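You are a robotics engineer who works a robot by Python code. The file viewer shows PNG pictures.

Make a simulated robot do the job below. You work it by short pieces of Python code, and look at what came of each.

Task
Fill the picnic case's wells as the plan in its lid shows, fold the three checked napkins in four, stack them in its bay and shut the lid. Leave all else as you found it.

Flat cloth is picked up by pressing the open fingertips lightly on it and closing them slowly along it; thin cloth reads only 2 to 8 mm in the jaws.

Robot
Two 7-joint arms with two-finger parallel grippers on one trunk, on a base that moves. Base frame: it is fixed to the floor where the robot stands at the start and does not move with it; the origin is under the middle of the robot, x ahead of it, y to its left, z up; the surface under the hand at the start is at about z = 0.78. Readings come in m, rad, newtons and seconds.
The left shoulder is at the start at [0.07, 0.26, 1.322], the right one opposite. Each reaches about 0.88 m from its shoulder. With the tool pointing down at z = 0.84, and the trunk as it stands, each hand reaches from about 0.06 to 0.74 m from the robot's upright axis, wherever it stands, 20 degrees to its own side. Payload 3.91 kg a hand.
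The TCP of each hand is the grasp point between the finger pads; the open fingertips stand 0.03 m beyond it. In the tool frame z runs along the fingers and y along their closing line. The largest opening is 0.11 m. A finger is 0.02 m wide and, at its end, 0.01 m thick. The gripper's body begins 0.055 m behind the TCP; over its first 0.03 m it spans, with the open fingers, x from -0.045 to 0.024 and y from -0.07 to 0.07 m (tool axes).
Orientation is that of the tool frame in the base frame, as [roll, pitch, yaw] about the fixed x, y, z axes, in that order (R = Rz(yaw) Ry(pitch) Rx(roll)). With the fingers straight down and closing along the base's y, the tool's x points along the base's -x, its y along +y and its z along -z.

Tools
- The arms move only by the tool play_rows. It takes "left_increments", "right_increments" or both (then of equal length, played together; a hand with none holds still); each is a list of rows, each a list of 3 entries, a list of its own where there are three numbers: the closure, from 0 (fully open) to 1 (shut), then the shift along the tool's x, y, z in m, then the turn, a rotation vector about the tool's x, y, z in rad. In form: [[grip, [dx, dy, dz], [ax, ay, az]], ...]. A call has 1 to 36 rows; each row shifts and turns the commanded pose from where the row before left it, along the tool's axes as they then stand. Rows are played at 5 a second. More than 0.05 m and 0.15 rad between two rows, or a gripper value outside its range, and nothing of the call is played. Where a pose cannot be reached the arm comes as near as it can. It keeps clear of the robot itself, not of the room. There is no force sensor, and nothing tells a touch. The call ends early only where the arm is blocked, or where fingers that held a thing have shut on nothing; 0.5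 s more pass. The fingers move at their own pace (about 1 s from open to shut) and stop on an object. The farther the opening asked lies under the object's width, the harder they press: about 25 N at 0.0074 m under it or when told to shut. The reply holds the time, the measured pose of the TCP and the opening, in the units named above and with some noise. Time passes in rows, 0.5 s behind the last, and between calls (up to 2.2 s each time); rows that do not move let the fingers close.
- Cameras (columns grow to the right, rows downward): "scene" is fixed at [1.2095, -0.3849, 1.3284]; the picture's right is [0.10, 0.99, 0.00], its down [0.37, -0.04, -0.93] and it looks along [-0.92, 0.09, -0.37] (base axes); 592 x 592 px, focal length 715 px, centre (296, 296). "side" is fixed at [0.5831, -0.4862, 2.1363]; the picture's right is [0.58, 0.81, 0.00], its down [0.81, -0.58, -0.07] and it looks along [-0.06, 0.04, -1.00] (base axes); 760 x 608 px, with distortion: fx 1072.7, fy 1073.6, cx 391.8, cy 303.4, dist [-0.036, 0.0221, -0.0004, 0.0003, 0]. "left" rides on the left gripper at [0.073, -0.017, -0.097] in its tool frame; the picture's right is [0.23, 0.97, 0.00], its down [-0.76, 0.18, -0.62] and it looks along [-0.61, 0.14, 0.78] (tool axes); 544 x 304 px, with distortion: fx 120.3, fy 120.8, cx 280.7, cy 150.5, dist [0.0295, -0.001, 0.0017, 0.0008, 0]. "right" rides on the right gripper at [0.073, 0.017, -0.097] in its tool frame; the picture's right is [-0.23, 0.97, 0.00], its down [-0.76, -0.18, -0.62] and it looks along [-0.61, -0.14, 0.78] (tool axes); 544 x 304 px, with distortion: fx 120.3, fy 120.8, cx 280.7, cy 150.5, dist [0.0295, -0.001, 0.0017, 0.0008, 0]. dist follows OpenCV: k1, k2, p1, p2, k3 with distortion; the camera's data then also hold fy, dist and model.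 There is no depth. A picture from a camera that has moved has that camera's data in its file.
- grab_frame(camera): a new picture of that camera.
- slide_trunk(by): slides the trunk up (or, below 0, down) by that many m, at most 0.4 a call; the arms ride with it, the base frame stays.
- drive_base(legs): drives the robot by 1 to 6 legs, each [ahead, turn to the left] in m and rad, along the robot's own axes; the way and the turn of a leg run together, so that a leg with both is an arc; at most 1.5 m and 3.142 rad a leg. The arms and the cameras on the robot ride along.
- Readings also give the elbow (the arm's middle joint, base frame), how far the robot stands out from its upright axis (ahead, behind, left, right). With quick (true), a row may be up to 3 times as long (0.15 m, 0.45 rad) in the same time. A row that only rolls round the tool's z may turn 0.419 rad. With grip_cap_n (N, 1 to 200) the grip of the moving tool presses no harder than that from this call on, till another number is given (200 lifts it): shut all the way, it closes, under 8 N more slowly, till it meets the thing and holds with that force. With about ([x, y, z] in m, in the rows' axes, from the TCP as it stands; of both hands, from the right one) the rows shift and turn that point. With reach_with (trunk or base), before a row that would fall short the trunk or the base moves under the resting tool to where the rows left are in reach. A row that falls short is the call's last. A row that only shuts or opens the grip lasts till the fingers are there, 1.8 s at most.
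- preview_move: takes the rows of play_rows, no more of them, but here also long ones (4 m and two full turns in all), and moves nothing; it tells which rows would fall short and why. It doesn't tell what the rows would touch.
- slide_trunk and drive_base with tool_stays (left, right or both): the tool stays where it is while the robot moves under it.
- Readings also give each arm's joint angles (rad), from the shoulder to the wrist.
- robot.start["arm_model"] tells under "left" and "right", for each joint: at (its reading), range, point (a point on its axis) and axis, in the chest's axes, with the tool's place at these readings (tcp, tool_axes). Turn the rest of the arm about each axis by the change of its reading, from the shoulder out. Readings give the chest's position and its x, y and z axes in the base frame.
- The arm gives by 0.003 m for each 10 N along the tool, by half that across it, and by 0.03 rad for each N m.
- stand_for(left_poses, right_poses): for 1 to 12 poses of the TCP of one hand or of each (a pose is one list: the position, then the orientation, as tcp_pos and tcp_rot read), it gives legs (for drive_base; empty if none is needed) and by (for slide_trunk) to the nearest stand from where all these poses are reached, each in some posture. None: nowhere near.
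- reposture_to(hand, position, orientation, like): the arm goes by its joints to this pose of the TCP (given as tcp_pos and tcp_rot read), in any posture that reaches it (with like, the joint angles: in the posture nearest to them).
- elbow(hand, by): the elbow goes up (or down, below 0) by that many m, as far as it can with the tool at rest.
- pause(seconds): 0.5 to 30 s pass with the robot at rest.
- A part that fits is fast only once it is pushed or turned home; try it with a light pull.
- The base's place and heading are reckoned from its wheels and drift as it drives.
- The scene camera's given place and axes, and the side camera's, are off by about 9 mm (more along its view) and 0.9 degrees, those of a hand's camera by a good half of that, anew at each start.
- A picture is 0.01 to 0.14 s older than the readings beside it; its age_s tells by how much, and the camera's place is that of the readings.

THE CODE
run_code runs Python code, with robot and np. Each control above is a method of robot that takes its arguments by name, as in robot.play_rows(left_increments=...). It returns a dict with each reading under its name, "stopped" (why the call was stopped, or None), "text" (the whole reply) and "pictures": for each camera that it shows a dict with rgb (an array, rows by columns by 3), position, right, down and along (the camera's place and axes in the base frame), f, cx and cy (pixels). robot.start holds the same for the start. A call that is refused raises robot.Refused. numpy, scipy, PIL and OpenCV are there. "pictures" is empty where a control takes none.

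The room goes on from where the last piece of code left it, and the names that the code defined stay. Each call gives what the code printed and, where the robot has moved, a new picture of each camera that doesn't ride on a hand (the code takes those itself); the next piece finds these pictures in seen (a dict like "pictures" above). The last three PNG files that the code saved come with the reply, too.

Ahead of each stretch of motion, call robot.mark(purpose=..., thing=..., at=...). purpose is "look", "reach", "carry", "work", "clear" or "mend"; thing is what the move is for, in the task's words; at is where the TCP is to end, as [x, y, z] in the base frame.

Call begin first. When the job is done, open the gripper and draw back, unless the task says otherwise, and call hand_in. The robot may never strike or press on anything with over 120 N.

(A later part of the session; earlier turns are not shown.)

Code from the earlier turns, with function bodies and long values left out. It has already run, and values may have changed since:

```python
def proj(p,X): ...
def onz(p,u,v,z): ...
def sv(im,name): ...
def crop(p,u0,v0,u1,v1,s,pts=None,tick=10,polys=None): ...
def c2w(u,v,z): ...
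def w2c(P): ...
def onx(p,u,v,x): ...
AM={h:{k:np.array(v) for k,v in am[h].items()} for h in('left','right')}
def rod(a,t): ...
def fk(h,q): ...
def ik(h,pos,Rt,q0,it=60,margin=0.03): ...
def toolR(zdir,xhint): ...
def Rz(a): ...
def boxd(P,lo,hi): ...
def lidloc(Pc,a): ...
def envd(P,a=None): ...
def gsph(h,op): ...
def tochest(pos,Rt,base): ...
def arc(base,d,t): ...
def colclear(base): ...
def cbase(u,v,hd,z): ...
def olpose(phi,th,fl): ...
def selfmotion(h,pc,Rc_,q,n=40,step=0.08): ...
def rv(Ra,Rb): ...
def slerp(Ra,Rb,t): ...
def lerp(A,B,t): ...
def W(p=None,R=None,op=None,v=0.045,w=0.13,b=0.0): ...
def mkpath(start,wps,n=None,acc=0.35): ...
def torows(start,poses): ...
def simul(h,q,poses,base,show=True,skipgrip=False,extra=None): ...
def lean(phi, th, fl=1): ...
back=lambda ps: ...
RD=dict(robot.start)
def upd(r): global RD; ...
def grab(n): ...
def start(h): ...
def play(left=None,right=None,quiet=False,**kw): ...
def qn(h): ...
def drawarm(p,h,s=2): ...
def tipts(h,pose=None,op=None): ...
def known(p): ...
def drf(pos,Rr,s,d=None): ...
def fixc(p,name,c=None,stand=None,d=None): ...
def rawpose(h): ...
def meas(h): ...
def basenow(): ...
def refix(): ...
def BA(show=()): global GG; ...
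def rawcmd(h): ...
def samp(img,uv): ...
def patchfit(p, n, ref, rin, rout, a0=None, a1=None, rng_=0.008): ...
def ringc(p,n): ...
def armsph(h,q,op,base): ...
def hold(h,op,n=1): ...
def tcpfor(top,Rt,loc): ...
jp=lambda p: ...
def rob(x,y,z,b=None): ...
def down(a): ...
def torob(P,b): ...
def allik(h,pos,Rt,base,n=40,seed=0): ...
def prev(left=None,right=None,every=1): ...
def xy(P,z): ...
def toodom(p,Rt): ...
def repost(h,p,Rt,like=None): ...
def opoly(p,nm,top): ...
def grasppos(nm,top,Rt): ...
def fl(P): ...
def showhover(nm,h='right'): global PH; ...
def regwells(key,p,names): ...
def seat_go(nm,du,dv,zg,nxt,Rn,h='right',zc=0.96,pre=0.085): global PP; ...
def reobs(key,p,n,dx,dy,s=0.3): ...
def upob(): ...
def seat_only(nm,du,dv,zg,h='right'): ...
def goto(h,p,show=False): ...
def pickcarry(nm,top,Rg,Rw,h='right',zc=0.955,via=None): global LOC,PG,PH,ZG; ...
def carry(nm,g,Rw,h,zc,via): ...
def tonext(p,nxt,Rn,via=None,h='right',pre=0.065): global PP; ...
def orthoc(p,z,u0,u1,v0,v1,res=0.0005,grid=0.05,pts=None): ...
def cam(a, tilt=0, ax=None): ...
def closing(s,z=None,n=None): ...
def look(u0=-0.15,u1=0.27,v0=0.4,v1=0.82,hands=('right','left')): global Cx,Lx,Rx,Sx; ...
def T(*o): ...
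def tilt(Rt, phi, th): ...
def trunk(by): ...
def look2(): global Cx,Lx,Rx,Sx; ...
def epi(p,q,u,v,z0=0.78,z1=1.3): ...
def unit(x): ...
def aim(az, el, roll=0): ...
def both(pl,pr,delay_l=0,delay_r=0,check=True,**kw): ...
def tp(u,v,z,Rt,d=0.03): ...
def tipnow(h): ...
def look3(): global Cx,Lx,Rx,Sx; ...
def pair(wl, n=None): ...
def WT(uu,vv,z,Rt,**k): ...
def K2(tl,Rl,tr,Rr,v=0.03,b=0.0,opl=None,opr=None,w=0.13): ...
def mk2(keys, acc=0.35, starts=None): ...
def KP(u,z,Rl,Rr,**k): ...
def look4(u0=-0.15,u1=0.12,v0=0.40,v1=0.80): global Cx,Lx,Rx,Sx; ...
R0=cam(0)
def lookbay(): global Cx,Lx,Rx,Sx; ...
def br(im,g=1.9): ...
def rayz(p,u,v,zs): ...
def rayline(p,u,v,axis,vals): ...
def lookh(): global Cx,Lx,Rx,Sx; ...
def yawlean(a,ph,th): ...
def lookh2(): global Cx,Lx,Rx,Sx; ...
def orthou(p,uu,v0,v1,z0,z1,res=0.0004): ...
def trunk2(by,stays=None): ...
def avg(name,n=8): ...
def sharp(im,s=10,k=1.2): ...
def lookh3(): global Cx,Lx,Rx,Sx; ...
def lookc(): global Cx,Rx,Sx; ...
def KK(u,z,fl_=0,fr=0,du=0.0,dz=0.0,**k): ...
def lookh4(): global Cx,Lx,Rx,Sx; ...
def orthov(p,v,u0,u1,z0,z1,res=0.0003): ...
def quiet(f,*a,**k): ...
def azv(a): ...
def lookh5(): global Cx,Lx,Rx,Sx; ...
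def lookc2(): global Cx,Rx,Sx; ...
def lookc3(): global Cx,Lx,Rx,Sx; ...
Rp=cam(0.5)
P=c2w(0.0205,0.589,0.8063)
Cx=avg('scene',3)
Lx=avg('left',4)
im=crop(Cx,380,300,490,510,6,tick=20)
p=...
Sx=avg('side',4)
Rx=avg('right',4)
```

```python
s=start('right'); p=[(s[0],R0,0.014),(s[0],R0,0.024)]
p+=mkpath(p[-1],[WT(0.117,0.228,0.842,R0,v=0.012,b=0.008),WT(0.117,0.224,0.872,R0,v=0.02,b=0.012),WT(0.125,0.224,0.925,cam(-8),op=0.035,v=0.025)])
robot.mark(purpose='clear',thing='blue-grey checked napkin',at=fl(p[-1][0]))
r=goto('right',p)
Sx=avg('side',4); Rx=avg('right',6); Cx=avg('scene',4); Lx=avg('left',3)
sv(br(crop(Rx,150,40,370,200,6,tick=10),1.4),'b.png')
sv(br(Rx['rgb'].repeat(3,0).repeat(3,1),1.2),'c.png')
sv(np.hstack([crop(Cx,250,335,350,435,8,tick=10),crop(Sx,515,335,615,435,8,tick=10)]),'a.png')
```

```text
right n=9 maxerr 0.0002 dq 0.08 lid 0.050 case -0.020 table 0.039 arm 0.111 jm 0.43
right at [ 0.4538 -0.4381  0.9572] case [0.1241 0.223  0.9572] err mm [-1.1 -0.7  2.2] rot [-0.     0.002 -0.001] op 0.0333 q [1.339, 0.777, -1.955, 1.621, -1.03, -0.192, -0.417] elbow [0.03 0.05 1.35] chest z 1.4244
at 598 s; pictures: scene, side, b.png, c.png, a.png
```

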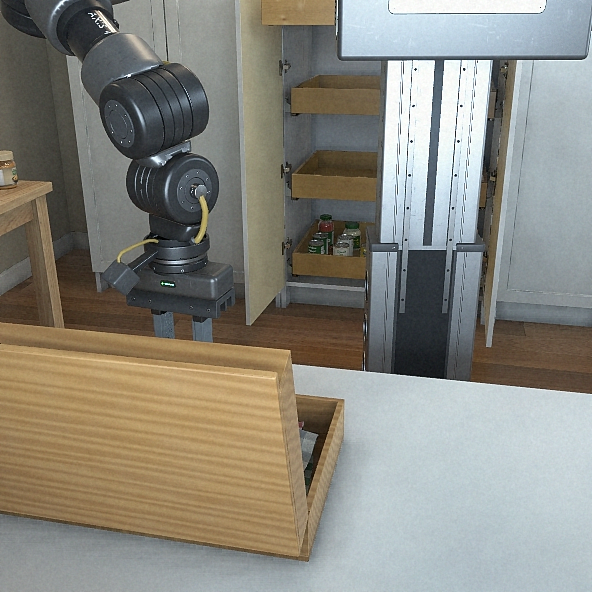

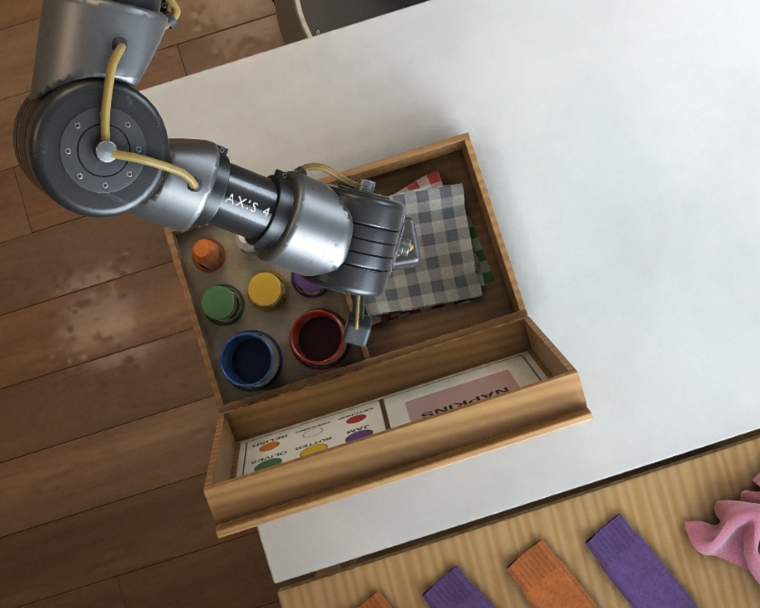

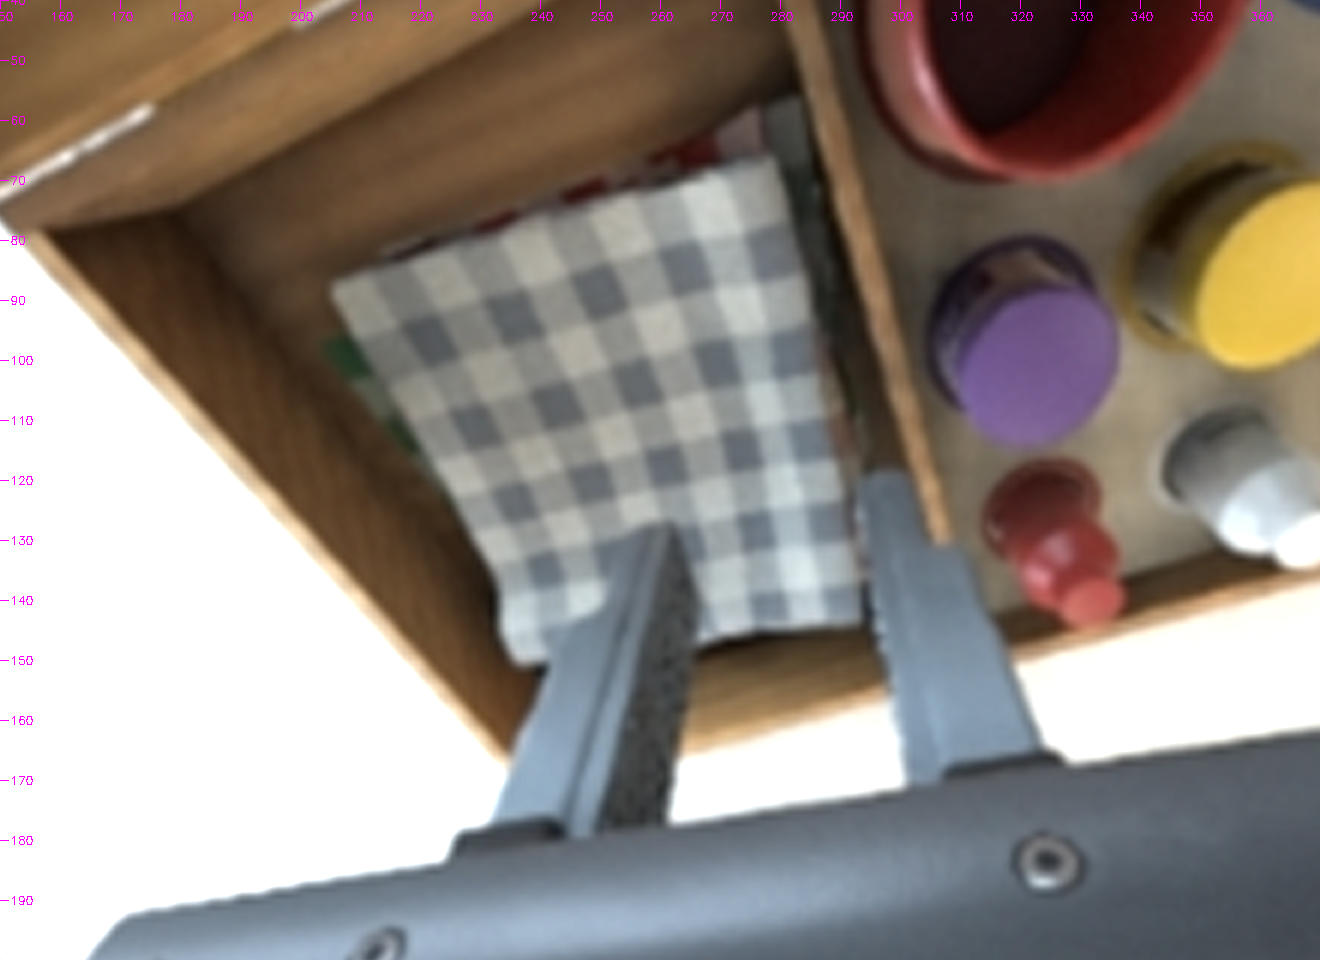

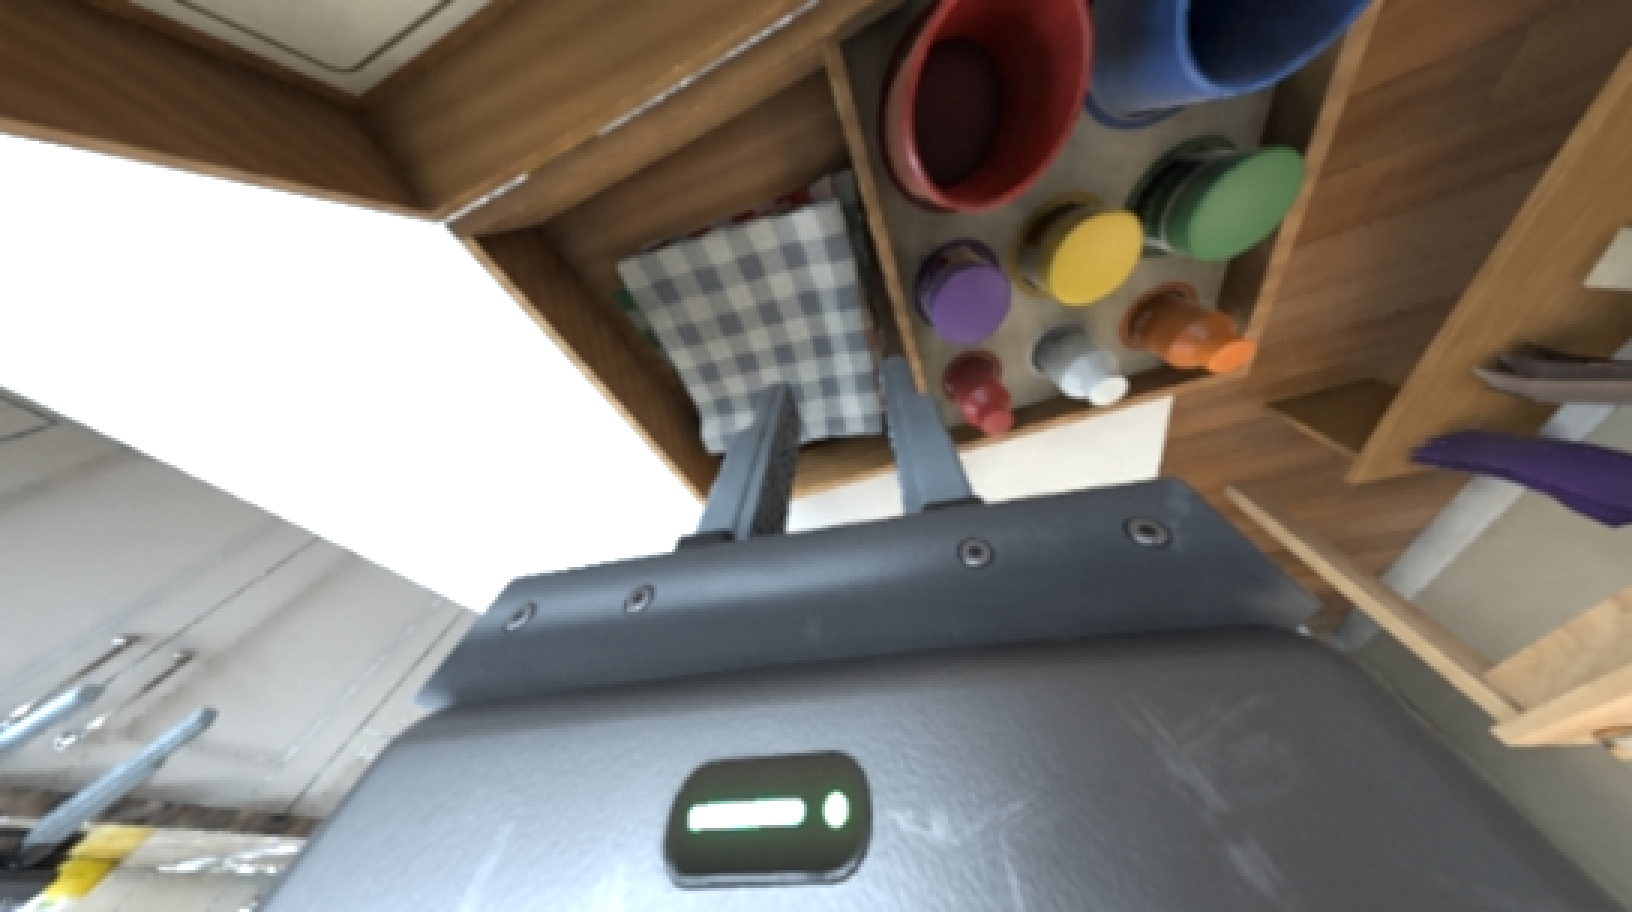

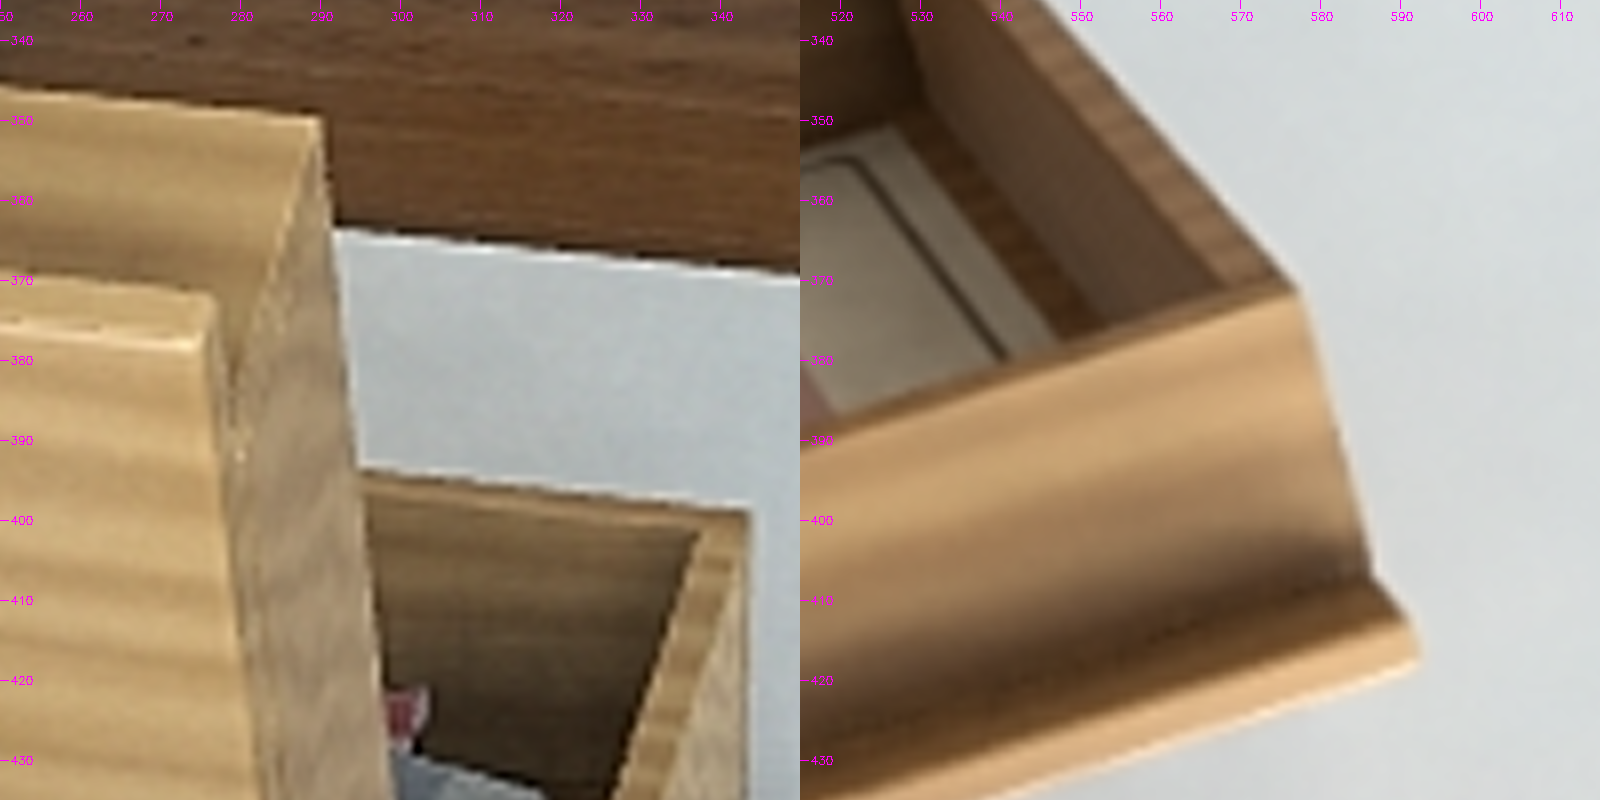

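```python
F=[w2c(T((Cx,*a),(Sx,*b))) for a,b in [((290,350),(577.3,371)),((279.5,386),(586.5,407)),((276.5,372),(591.3,412.5)),((275,378.7),(592.7,417.7))]]
Hh=w2c(T((Cx,307.5,553),(Sx,526,316)))
HU,HZ=0.232,0.839
def lidrn(P,th=109): t=np.radians(th); d=np.array([P[0]-HU,P[2]-HZ]); return np.round([d@[-np.cos(t),np.sin(t)],d@[np.sin(t),np.cos(t)]],4)
for f in F: print(lidrn(f))
# the -v end, from the side camera alone
for px,f in (((204,490),F[0]),((217.5,538),F[3])): print(np.round(w2c(onz(Sx,*px,f[2])),4))
sv(crop(Sx,190,395,290,545,7,tick=10),'a.png'); sv(crop(Cx,270,520,330,575,12,tick=10),'b.png')
print(RD['chest position'])
```

```text
[0.3061 0.3884 1.0639] [[-0.3, 0.1], [0.2, -0.1]]
[0.3435 0.3883 1.0517] [[-0.9, 0.1], [0.5, -0.4]]
[0.3491 0.3882 1.0669] [[-0.1, 0.0], [0.1, -0.1]]
[0.3546 0.3883 1.0642] [[-0.1, 0.0], [0.1, -0.1]]
[0.2339 0.3901 0.7928] [[1.8, -0.3], [-1.3, 0.9]]
[ 0.2368 -0.0032]
[0.2374 0.0362]
[0.2536 0.0365]
[0.2528 0.0426]
[ 0.3065 -0.0001  1.0639]
[ 0.3554 -0.001   1.0642]
[0.0231, -0.0278, 1.4244]
at 598 s; pictures: a.png, b.png
```

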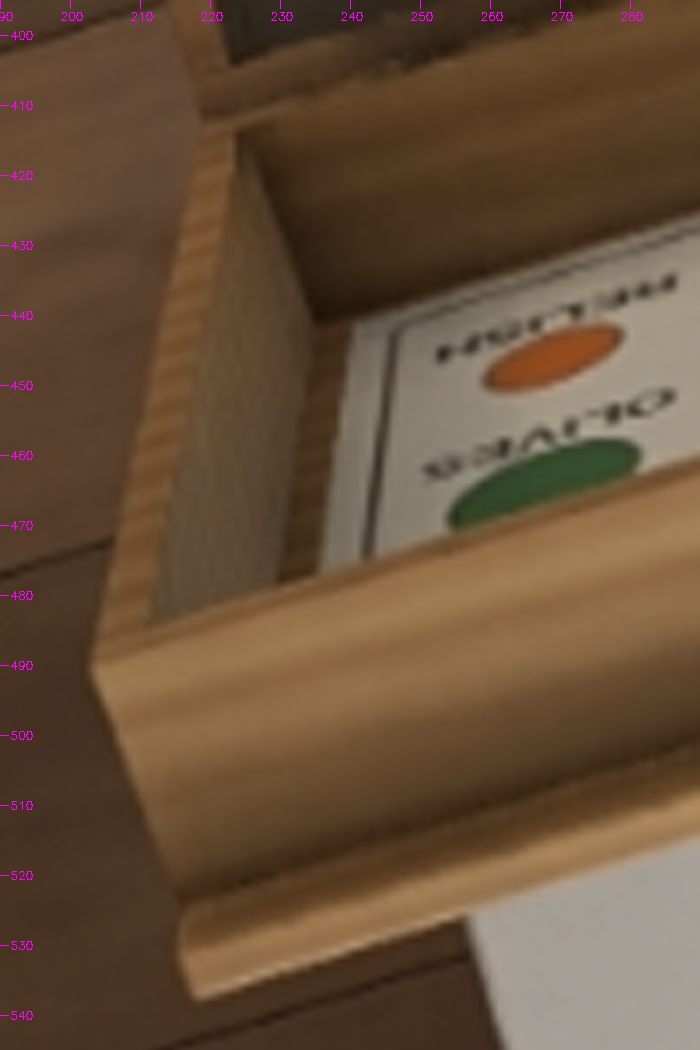

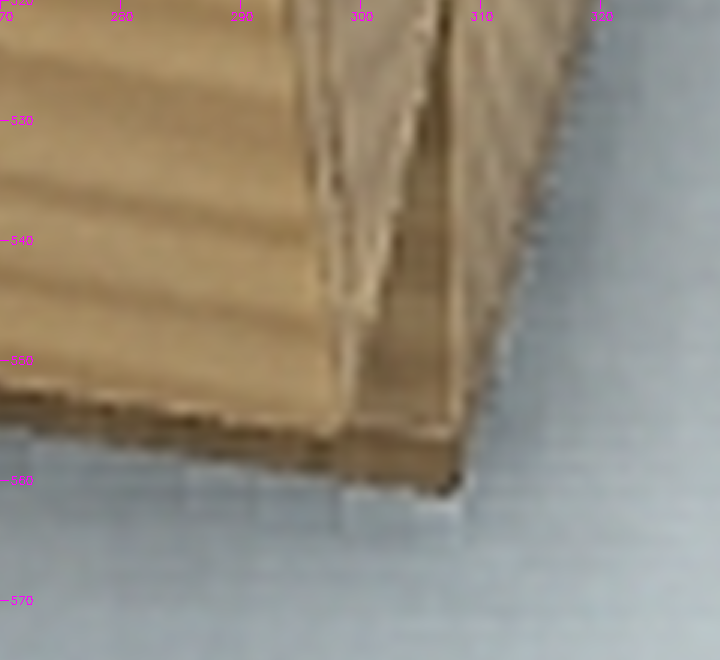

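```python
HU,HZ,TH0=0.234,0.841,108.0
def lidp(th,r,n,v): t=np.radians(th); return np.array([HU-r*np.cos(t)+n*np.sin(t),v,HZ+r*np.sin(t)+n*np.cos(t)])
def lidR(ps,side): return tilt(cam(90*side),180,90-ps)
def ax(ps): t=np.radians(ps); return np.array([-np.cos(t),0,np.sin(t)]),np.array([np.sin(t),0,np.cos(t)])
def hook(th,ps,op,v,ov=0.009,gap=0.0):
    up,back=ax(ps); return lidp(th,0.250,0.046,v)-ov*up+(gap-op/2)*back
def arc(th0,th1,side,v,r=0.238,step=5.0,ph=lambda t:0):
    n=int(np.ceil(abs(th1-th0)/step))+2; s=np.linspace(0,1,n+1)[1:]
    k=0.22; vv=np.minimum(np.minimum(s/k,(1-s+0.5/n)/(1.6*k)),1); s=np.cumsum(vv)/vv.sum()
    return [(tp(*lidp(t,r,0.043,v),lidR(t-ph(t),side)),lidR(t-ph(t),side),0.0) for t in th0+(th1-th0)*s]
VL=0.195
for side in (1,-1):
  for ps in (86,82,78):
    Rl=lidR(ps,side); up,back=ax(ps); H0=hook(TH0,ps,0.062,VL,gap=0.005)
    p1=mkpath(start('right'),[WT(0.15,0.215,1.04,slerp(start('right')[1],Rl,0.5),op=0.05,v=0.035,b=0.05),WT(0.26,VL,1.115,Rl,op=0.062,v=0.03,b=0.03),WT(*(H0+0.035*up),Rl,v=0.02,b=0.015),WT(*H0,Rl,v=0.012)])
    G=lidp(ps,0.238,0.043,VL)
    p2=mkpath(p1[-1],[WT(*hook(100,ps,0.062,VL),Rl,v=0.012,b=0.01),WT(*G,Rl,v=0.012)])
    p3=arc(ps,0,side,VL,step=4.0)
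    print(side,ps,len(p1),len(p2),len(p3),quiet(simul,'right',qn('right'),p1+p2+p3,basenow(),show=False)[1],'|',prev(right=p1+p2+p3,every=2)[:330])
```

```text
1 86 21 7 24 right n=52 maxerr 0.1417 dq 2.83 lid -0.008 case -0.008 table 0.014 arm 0.054 jm 0.03 | right hand would fall short: row 20, 21, 22, 23, 24, 25, 26 (row 20: the arm can't take that pose from this posture; short by 0.041 m and 0.157 rad; another posture of the arm reaches the last pose; with reach_with the robot looks for a place from which the rows are in reach)
1 82 21 8 23 right n=52 maxerr 0.4226 dq 1.59 lid -0.008 case 0.090 table 0.149 arm 0.143 jm 0.03 | right hand would fall short: row 20, 21, 22, 23, 24, 25, 26 (row 20: the arm can't take that pose from this posture; short by 0.032 m and 0.122 rad; another posture of the arm reaches the last pose; with reach_with the robot looks for a place from which the rows are in reach)
1 78 21 10 22 right n=53 maxerr 0.0953 dq 2.84 lid -0.007 case 0.009 table 0.026 arm 0.073 jm 0.03 | right hand would fall short: row 20, 21, 22, 23, 24, 25, 26, 27 (row 20: the arm can't take that pose from this posture; short by 0.007 m and 0.017 rad; another posture of the arm reaches the last pose; with reach_with the robot looks for a place from which the rows are in reach)
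-1 86 19 7 24 right n=50 maxerr 0.0002 dq 1.45 lid -0.008 case 0.034 table 0.032 arm 0.043 jm 0.04 | right hand would fall short: row 19, 20, 21 (row 19: the arm can't take that pose from this posture; short by 0.041 m and 0.157 rad; another posture of the arm reaches the last pose; with reach_with the robot looks for a place from which the rows are in reach)
-1 82 19 8 23 right n=50 maxerr 0.0002 dq 1.36 lid -0.008 case 0.034 table 0.032 arm 0.043 jm 0.03 | right hand would fall short: row 19, 20 (row 19: the arm can't take that pose from this posture; short by 0.032 m and 0.122 rad; another posture of the arm reaches the last pose; with reach_with the robot looks for a place from which the rows are in reach)
-1 78 19 10 22 right n=51 maxerr 0.0002 dq 1.22 lid -0.007 case 0.034 table 0.032 arm 0.043 jm 0.03 | right hand would fall short: row 19, 20, 21 (row 19: the arm can't take that pose from this posture; short by 0.007 m and 0.017 rad; another posture of the arm reaches the last pose; with reach_with the robot looks for a place from which the rows are in reach)
at 598 s; pictures: scene, side
```

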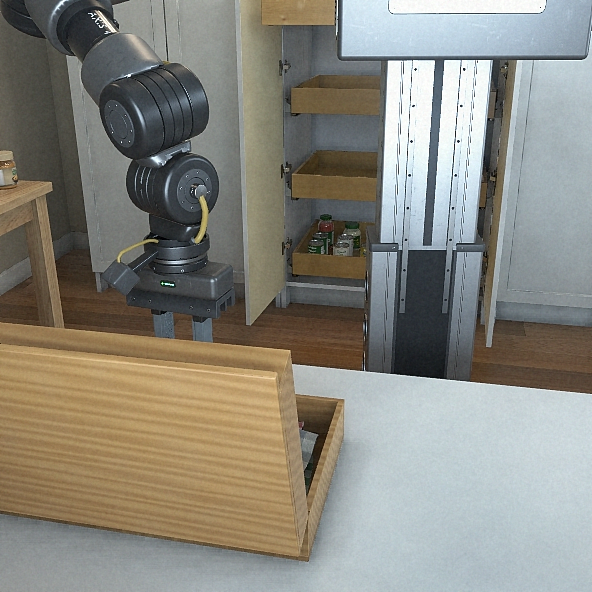

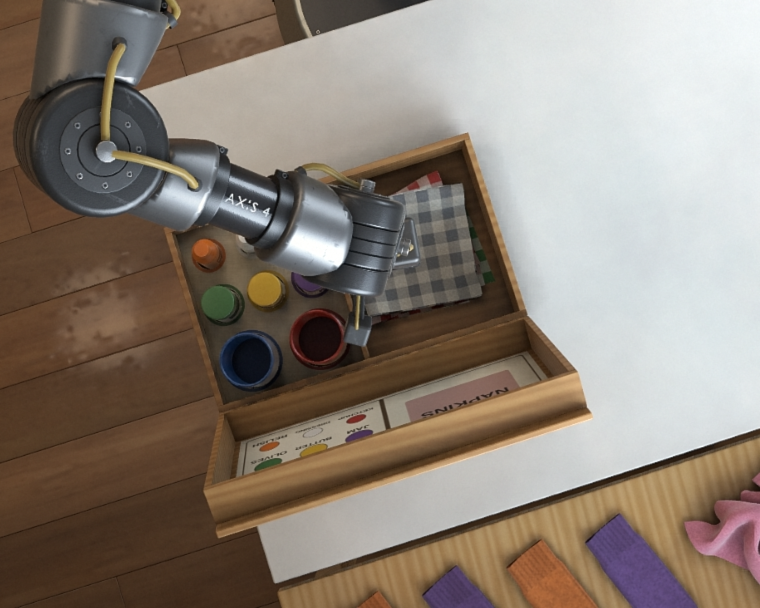

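```python
OPH=0.068
def lidplan(side,ps0,ps1,VL,phend=0,step=4.0):
    Rl=lidR(ps0,side); up,back=ax(ps0); H0=hook(TH0,ps0,OPH,VL,ov=0.010,gap=0.006)
    p1=mkpath(start('right'),[WT(0.14,0.215,1.02,slerp(start('right')[1],Rl,0.45),op=0.055,v=0.035,b=0.05),WT(0.235,VL,1.095,Rl,op=OPH,v=0.03,b=0.03),WT(*(H0+0.04*up),Rl,v=0.022,b=0.015),WT(*H0,Rl,v=0.012)])
    t1=ps1+np.degrees((OPH/2-0.003)/0.25); w=[]
    for s in np.linspace(0,1,7):
        th=TH0+(t1-TH0)*s; ps=ps0+(ps1-ps0)*s
        P=hook(th,ps,OPH,VL,ov=0.010-0.0035*s) if s<1 else lidp(ps1,0.238,0.043,VL)
        w.append(WT(*P,lidR(ps,side),op=OPH,v=0.006 if s==0 else 0.016,w=0.06))
    p2=mkpath(p1[-1],w)
    p3=arc(ps1,0,side,VL,step=step,ph=lambda t:phend*max(0,1-t/45))
    return p1,p2,p3
for side in (-1,1):
  for ps0,ps1,VL_ in ((70,84,0.195),(66,84,0.195),(66,84,0.15),(66,84,0.25)):
    p1,p2,p3=lidplan(side,ps0,ps1,VL_)
    print(side,ps0,VL_,len(p1),len(p2),len(p3),quiet(simul,'right',qn('right'),p1+p2+p3,basenow(),show=False)[1],'|',prev(right=p1+p2+p3,every=2)[:330])
```

```text
-1 70 0.195 20 7 23 right n=50 maxerr 0.0002 dq 1.08 lid -0.008 case 0.034 table 0.032 arm 0.043 jm 0.03 | right hand would fall short: row 19, 20, 21 (row 19: the arm can't take that pose from this posture; short by 0.031 m and 0.122 rad; another posture of the arm reaches the last pose; with reach_with the robot looks for a place from which the rows are in reach)
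-1 66 0.195 20 7 23 right n=50 maxerr 0.0002 dq 1.08 lid -0.008 case 0.034 table 0.032 arm 0.043 jm 0.03 | right hand would fall short: row 19, 20, 21 (row 19: the arm can't take that pose from this posture; short by 0.031 m and 0.122 rad; another posture of the arm reaches the last pose; with reach_with the robot looks for a place from which the rows are in reach)
-1 66 0.15 20 7 23 right n=50 maxerr 0.0002 dq 0.78 lid -0.008 case 0.034 table 0.032 arm 0.041 jm 0.03 | every row is in reach
-1 66 0.25 20 7 23 right n=50 maxerr 0.0917 dq 1.11 lid -0.008 case 0.013 table 0.033 arm 0.082 jm 0.03 | right hand would fall short: row 19, 20, 21, 22, 23, 24, 25 (row 19: joint 3, 5 at its end (1 is at the shoulder); short by 0.032 m and 0.122 rad; another posture of the arm reaches the last pose; with reach_with the robot looks for a place from which the rows are in reach)
1 70 0.195 22 7 23 right n=52 maxerr 0.4661 dq 1.83 lid -0.008 case 0.090 table 0.149 arm 0.144 jm 0.03 | right hand would fall short: row 20, 21, 22, 23, 24, 25, 26 (row 20: the arm can't take that pose from this posture; short by 0.031 m and 0.122 rad; another posture of the arm reaches the last pose; with reach_with the robot looks for a place from which the rows are in reach)
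1 66 0.195 22 7 23 right n=52 maxerr 0.4661 dq 1.82 lid -0.008 case 0.090 table 0.149 arm 0.142 jm 0.03 | right hand would fall short: row 20, 21, 22, 23, 24, 25, 26 (row 20: the arm can't take that pose from this posture; short by 0.031 m and 0.122 rad; another posture of the arm reaches the last pose; with reach_with the robot looks for a place from which the rows are in reach)
1 66 0.15 22 7 23 right n=52 maxerr 0.3483 dq 2.28 lid -0.008 case -0.014 table -0.028 arm -0.037 jm 0.03 | right hand would fall short: row 20, 21, 22, 23, 24, 25, 26 (row 20: joint 7 at its end (1 is at the shoulder); short by 0.028 m and 0.105 rad; another posture of the arm reaches the last pose; with reach_with the robot looks for a place from which the rows are in reach)
1 66 0.25 22 7 23 right n=52 maxerr 0.0916 dq 1.12 lid -0.008 case 0.012 table 0.032 arm 0.081 jm 0.03 | right hand would fall short: row 20, 21, 22, 23, 24, 25, 26 (row 20: joint 3, 5 at its end (1 is at the shoulder); short by 0.032 m and 0.122 rad; another posture of the arm reaches the last pose; with reach_with the robot looks for a place from which the rows are in reach)
at 598 s; pictures: scene, side
```

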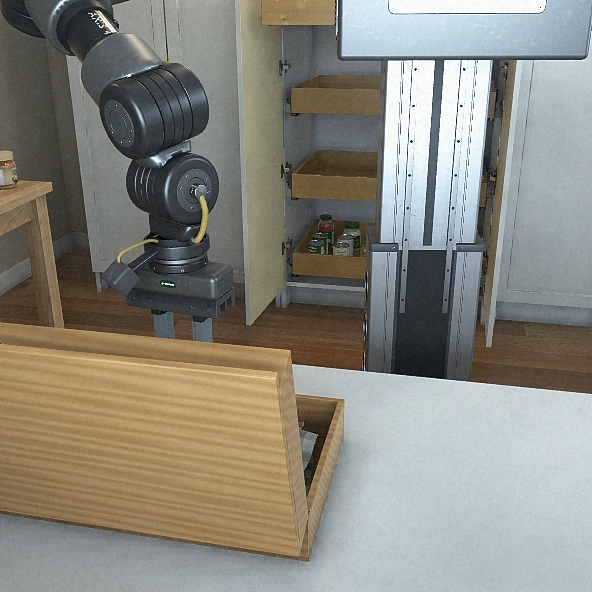

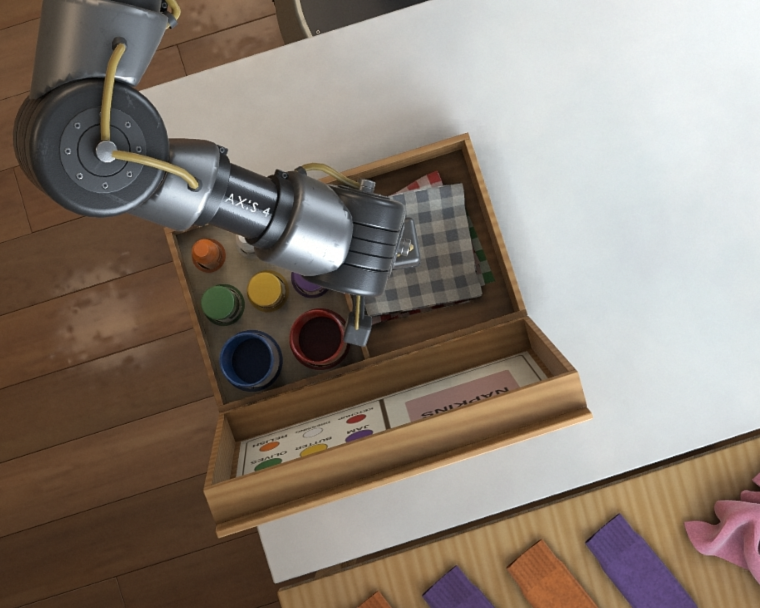

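```python
for VL_ in (0.15,0.12,0.09):
    p1,p2,p3=lidplan(-1,68,84,VL_)
    print(VL_,prev(right=p1+p2+p3,every=2)[:200],'|',quiet(simul,'right',qn('right'),p1+p2+p3,basenow(),show=False)[1])
p1,p2,p3=lidplan(-1,68,84,0.12)
q=simul('right',qn('right'),p1+p2,basenow(),show=True)
print(AM['right']['range'].T)
for i,x in enumerate(p3):
    pc,Rc_=tochest(x[0],x[1],basenow()); q,e=ik('right',pc,Rc_,q); print(i,np.round(q,2),round(e,4))
```

```text
0.15 every row is in reach | right n=50 maxerr 0.0002 dq 0.78 lid -0.008 case 0.034 table 0.032 arm 0.041 jm 0.03
0.12 every row is in reach | right n=50 maxerr 0.0002 dq 0.65 lid -0.008 case 0.034 table 0.032 arm 0.040 jm 0.03
0.09 every row is in reach | right n=50 maxerr 0.0002 dq 0.55 lid -0.008 case 0.034 table 0.032 arm 0.039 jm 0.03
0 [0.126 0.223 0.961] [ 1.34  0.79 -1.95  1.63 -1.03 -0.19 -0.38] [0.    0.034 0.083 0.09  0.149 0.144 0.437]
3 [0.13  0.218 1.007] [ 1.39  0.89 -1.87  1.77 -1.07 -0.24 -0.05] [0.    0.129 0.114 0.135 0.194 0.179 0.4  ]
6 [0.146 0.201 1.055] [ 1.45  0.99 -1.8   1.86 -1.1  -0.29  0.3 ] [0.    0.102 0.109 0.179 0.238 0.212 0.362]
9 [0.185 0.161 1.09 ] [ 1.49  1.07 -1.75  1.81 -1.11 -0.3   0.53] [0.    0.075 0.077 0.211 0.27  0.223 0.356]
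12 [0.231 0.123 1.119] [ 1.53  1.08 -1.71  1.68 -1.12 -0.3   0.71] [0.    0.068 0.051 0.236 0.295 0.225 0.351]
15 [0.294 0.12  1.112] [ 1.52  0.95 -1.72  1.37 -1.06 -0.21  0.58] [0.    0.109 0.029 0.231 0.288 0.19  0.41 ]
18 [0.318 0.12  1.082] [ 1.46  0.87 -1.74  1.2  -0.98 -0.17  0.51] [0.    0.038 0.002 0.207 0.258 0.154 0.491]
21 [0.308 0.12  1.076] [ 1.46  0.88 -1.74  1.21 -1.   -0.16  0.52] [ 0.     0.048 -0.008  0.2    0.253  0.152  0.466]
24 [0.27 0.12 1.1 ] [ 1.53  0.89 -1.74  1.26 -1.21 -0.07  0.57] [0.    0.067 0.013 0.223 0.282 0.185 0.258]
26 [0.249 0.12  1.112] [ 1.56  0.89 -1.74  1.28 -1.31 -0.01  0.59] [0.    0.038 0.027 0.238 0.297 0.199 0.155]
right n=27 maxerr 0.0002 dq 0.13 lid -0.008 case 0.090 table 0.149 arm 0.144 jm 0.16
[[-1.15192 -0.40143 -2.56563  0.03491 -1.46608 -2.00713 -3.00197]
 [ 2.96706  2.56563  2.56563  2.51327  1.46608  2.00713  3.00197]]
0 [ 1.56  0.91 -1.73  1.33 -1.3  -0.04  0.62] 0.0
1 [ 1.55  0.95 -1.72  1.43 -1.28 -0.08  0.66] 0.0
2 [ 1.54  1.01 -1.71  1.55 -1.25 -0.15  0.72] 0.0
3 [ 1.52  1.09 -1.7   1.7  -1.2  -0.24  0.78] 0.0
4 [ 1.49  1.17 -1.7   1.87 -1.14 -0.37  0.83] 0.0
5 [ 1.45  1.24 -1.72  2.   -1.05 -0.5   0.85] 0.0001
6 [ 1.38  1.3  -1.73  2.11 -0.94 -0.64  0.82] 0.0002
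7 [ 1.3   1.36 -1.76  2.2  -0.74 -0.79  0.72] 0.0001
8 [ 1.16  1.41 -1.81  2.25 -0.38 -0.92  0.47] 0.0
9 [ 0.96  1.43 -1.89  2.28  0.23 -0.98  0.01] 0.0002
10 [ 0.74  1.35 -1.95  2.27  0.88 -0.93 -0.47] 0.0001
11 [ 0.58  1.25 -1.98  2.24  1.27 -0.81 -0.74] 0.0
12 [ 0.4   1.17 -1.89  2.17  1.44 -0.68 -0.85] 0.0001
13 [ 0.12  1.11 -1.63  2.07  1.44 -0.53 -0.89] 0.0
14 [-0.04  1.03 -1.47  1.95  1.43 -0.39 -0.88] 0.0001
15 [-0.13  0.95 -1.38  1.82  1.44 -0.27 -0.84] 0.0
16 [-0.18  0.87 -1.31  1.68  1.44 -0.17 -0.79] 0.0001
17 [-0.21  0.8  -1.25  1.56  1.44 -0.08 -0.73] 0.0001
18 [-0.23  0.73 -1.2   1.44  1.44 -0.   -0.68] 0.0001
19 [-0.24  0.68 -1.16  1.34  1.44  0.06 -0.63] 0.0001
20 [-0.25  0.64 -1.12  1.27  1.44  0.11 -0.6 ] 0.0
21 [-0.25  0.61 -1.1   1.22  1.44  0.14 -0.57] 0.0
22 [-0.25  0.6  -1.09  1.2   1.44  0.15 -0.56] 0.0001
at 598 s; pictures: scene, side
```

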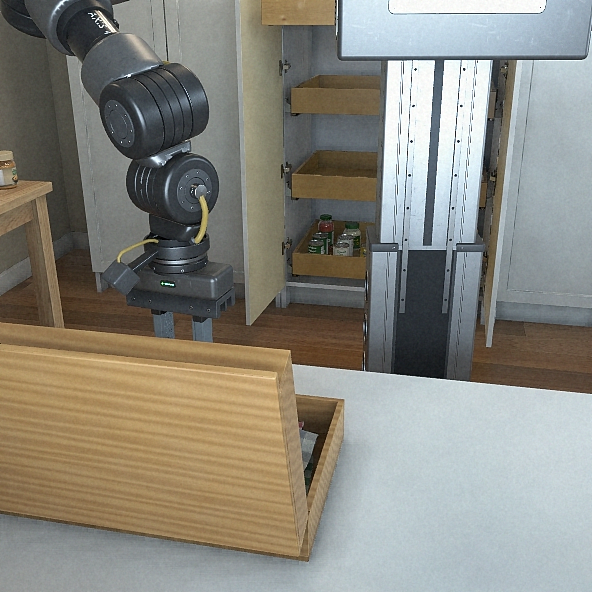

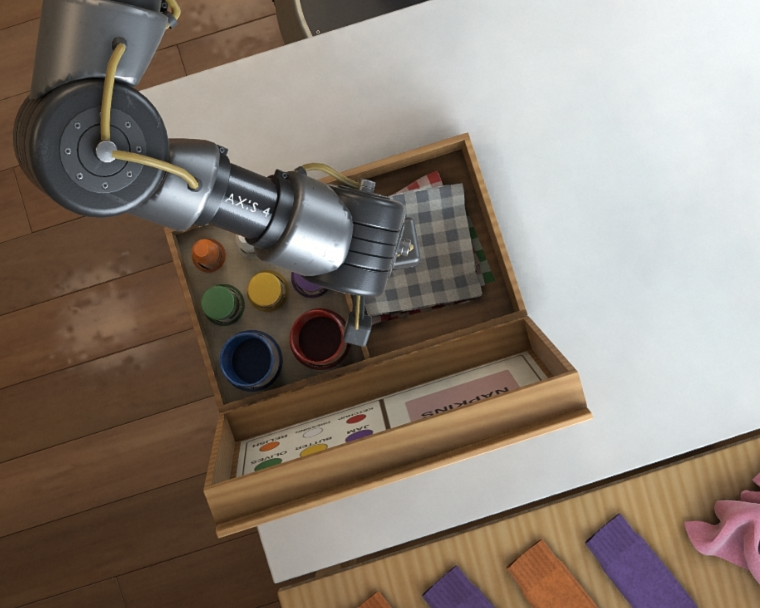

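```python
VL=0.11; PS0,PS1=68,84
p1,p2,p3=lidplan(-1,PS0,PS1,VL)
# finger corners against the lid's section
from matplotlib.path import Path as _P
```

```text
Traceback (most recent call last):
  File "code235", line 4, in <module>
    from matplotlib.path import Path as _P
ModuleNotFoundError: No module named 'matplotlib'
at 598 s; pictures: none, as the robot has not moved
```

```python
def segd(P,A,B): t=np.clip((P-A)@(B-A)/((B-A)@(B-A)),0,1); return np.linalg.norm(P-A-t*(B-A))
def lidclear(x,th=TH0):
    poly=[lidp(th,r,n,0)[[0,2]] for r,n in((0,0),(0.234,0),(0.234,0.040),(0.250,0.040),(0.250,0.046),(0,0.046))]
    pts=[w2c(x[0]+x[1]@np.array([a,s*(x[2]/2+b),c]))[[0,2]] for a in(-0.01,0.01) for s in(-1,1) for b in(0,0.01) for c in np.arange(-0.03,0.0301,0.003)]
    return min(segd(P,poly[i],poly[i+1]) for P in pts for i in range(5))
print(np.round([lidclear(x) for x in p1],3))
if min(lidclear(x) for x in p1)>0.003:
    robot.mark(purpose='reach',thing='lid',at=fl(p1[-1][0]))
    r=goto('right',p1)
    Sx=avg('side',3); Rx=avg('right',4); Cx=avg('scene',3)
    sv(br(crop(Rx,190,50,370,200,6,tick=10),1.2),'b.png'); sv(crop(Cx,0,260,130,390,7,tick=10),'c.png')
    sv(br(orthoc(Sx,0.805,-0.01,0.25,-0.01,0.40,res=0.0003),1.4),'a.png')
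```

```text
[0.117 0.117 0.116 0.116 0.115 0.111 0.105 0.095 0.084 0.073 0.062 0.056 0.05  0.041 0.038 0.033 0.017 0.009 0.001 0.001]
at 598 s; pictures: none, as the robot has not moved
```

```python
def lidclear(x,th=TH0):
    poly=[lidp(th,r,n,0)[[0,2]] for r,n in((0,0.04),(0.226,0.04),(0.226,0),(0.234,0),(0.234,0.040),(0.250,0.040),(0.250,0.046),(0,0.046))]
    pts=[w2c(x[0]+x[1]@np.array([a,s*(x[2]/2+b),c]))[[0,2]] for a in(-0.01,0.01) for s in(-1,1) for b in(0,0.01) for c in np.arange(-0.03,0.0301,0.003)]
    return min(segd(P,poly[i],poly[i+1]) for P in pts for i in range(7))
print(np.round([lidclear(x) for x in p1],3))
if min(lidclear(x) for x in p1)>0.003:
    robot.mark(purpose='reach',thing='lid',at=fl(p1[-1][0]))
    r=goto('right',p1)
    Sx=avg('side',3); Rx=avg('right',4); Cx=avg('scene',3)
    sv(br(crop(Rx,190,50,370,200,6,tick=10),1.2),'b.png'); sv(crop(Cx,0,260,130,390,7,tick=10),'c.png')
    sv(br(orthoc(Sx,0.805,-0.01,0.25,-0.01,0.40,res=0.0003),1.4),'a.png')
```

```text
[0.157 0.157 0.156 0.153 0.145 0.134 0.12  0.103 0.087 0.073 0.062 0.056 0.05  0.041 0.038 0.033 0.017 0.011 0.006 0.006]
right n=20 maxerr 0.0001 dq 0.13 lid -0.003 case 0.090 table 0.149 arm 0.144 jm 0.35
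right at [ 0.6055 -0.6072  1.0737] case [0.3209 0.1094 1.0737] err mm [-0.8 -0.4  1.1] rot [-0.001  0.003 -0.003] op 0.0664 q [1.449, 0.873, -1.749, 1.166, -0.953, -0.148, 0.475] elbow [0.02 0.02 1.39] chest z 1.4249
at 603 s; pictures: scene, side, b.png, c.png, a.png
```

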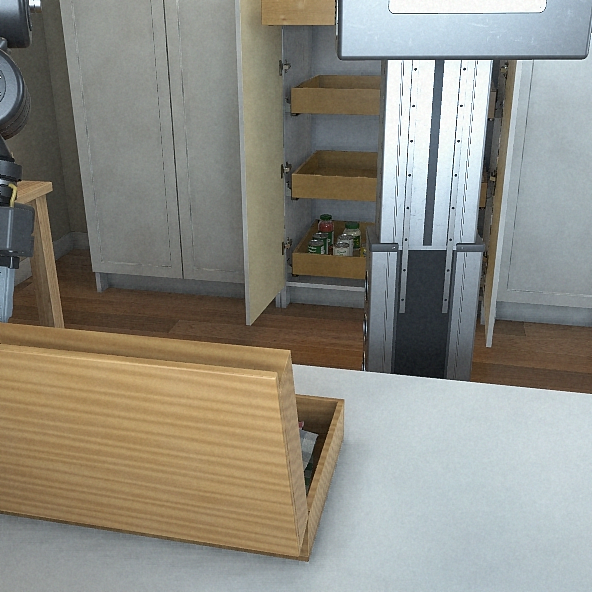

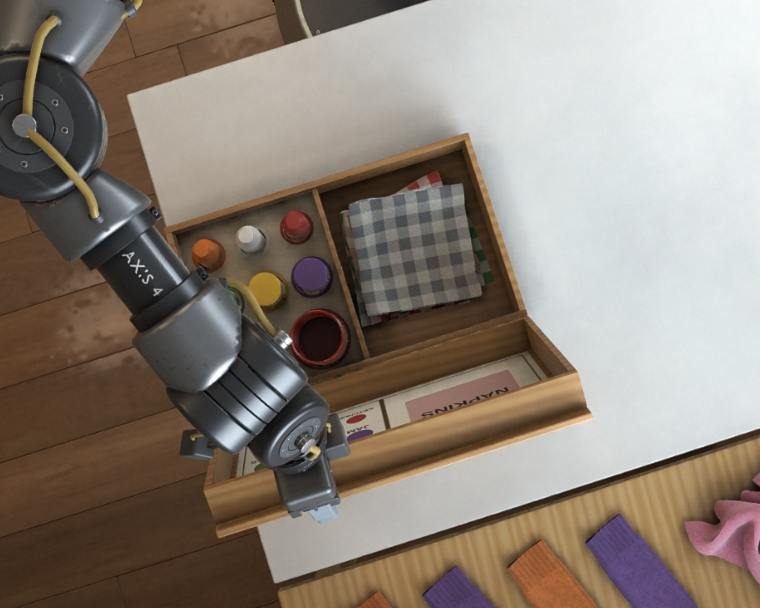

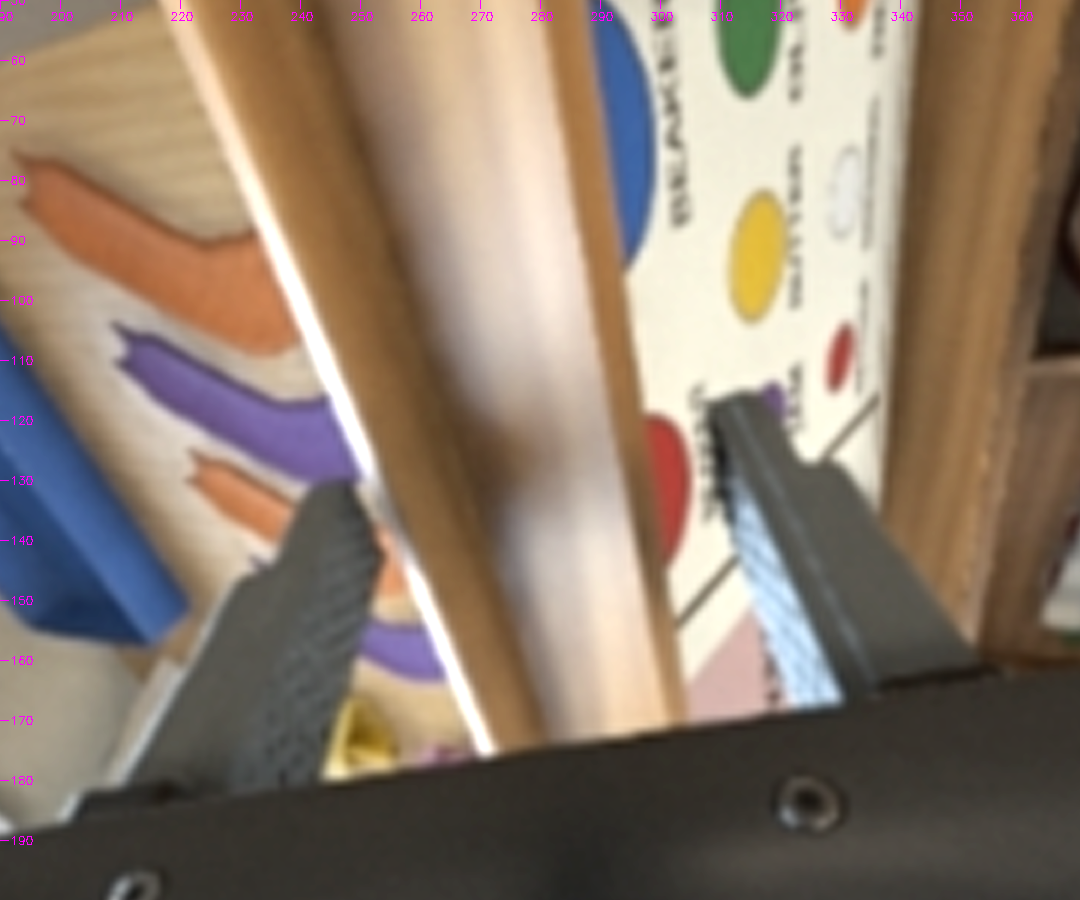

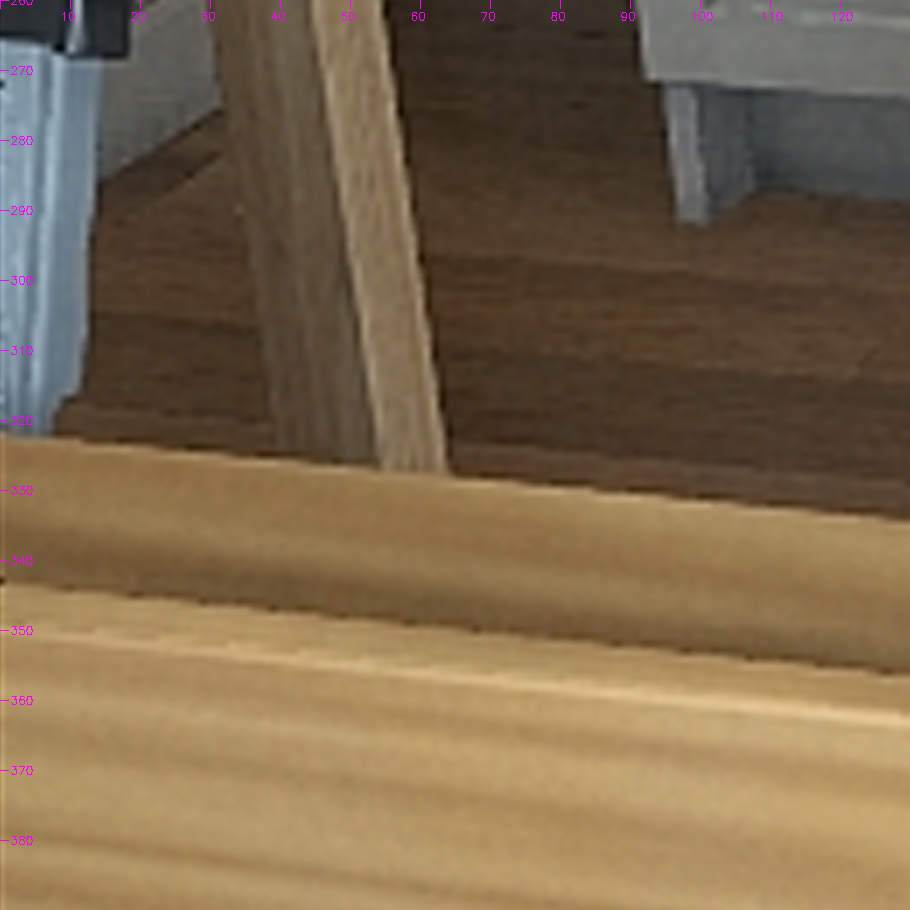

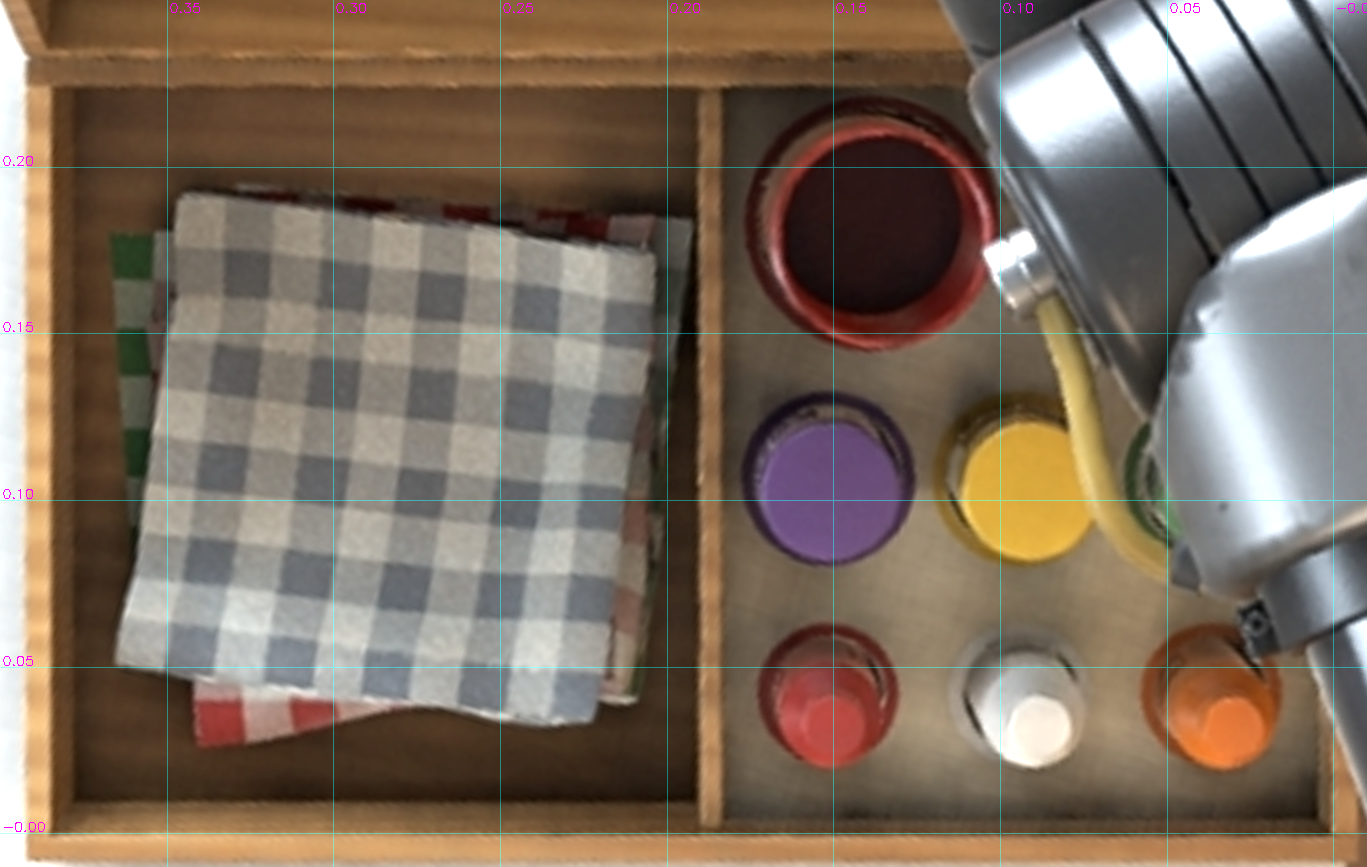

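```python
def lidpts(pic,th):
    return np.array([proj(pic,c2w(*lidp(th,r,n,v))) for r,n in((0.25,0.046),(0.25,0.040),(0.234,0.040),(0.234,0),(0.226,0)) for v in (0.07,0.085,0.10,0.11,0.12,0.14)])
sv(br(crop(Rx,210,70,330,180,9,tick=10,pts=lidpts(Rx,TH0)),1.1),'b.png')
```

```text
at 603 s; pictures: b.png
```

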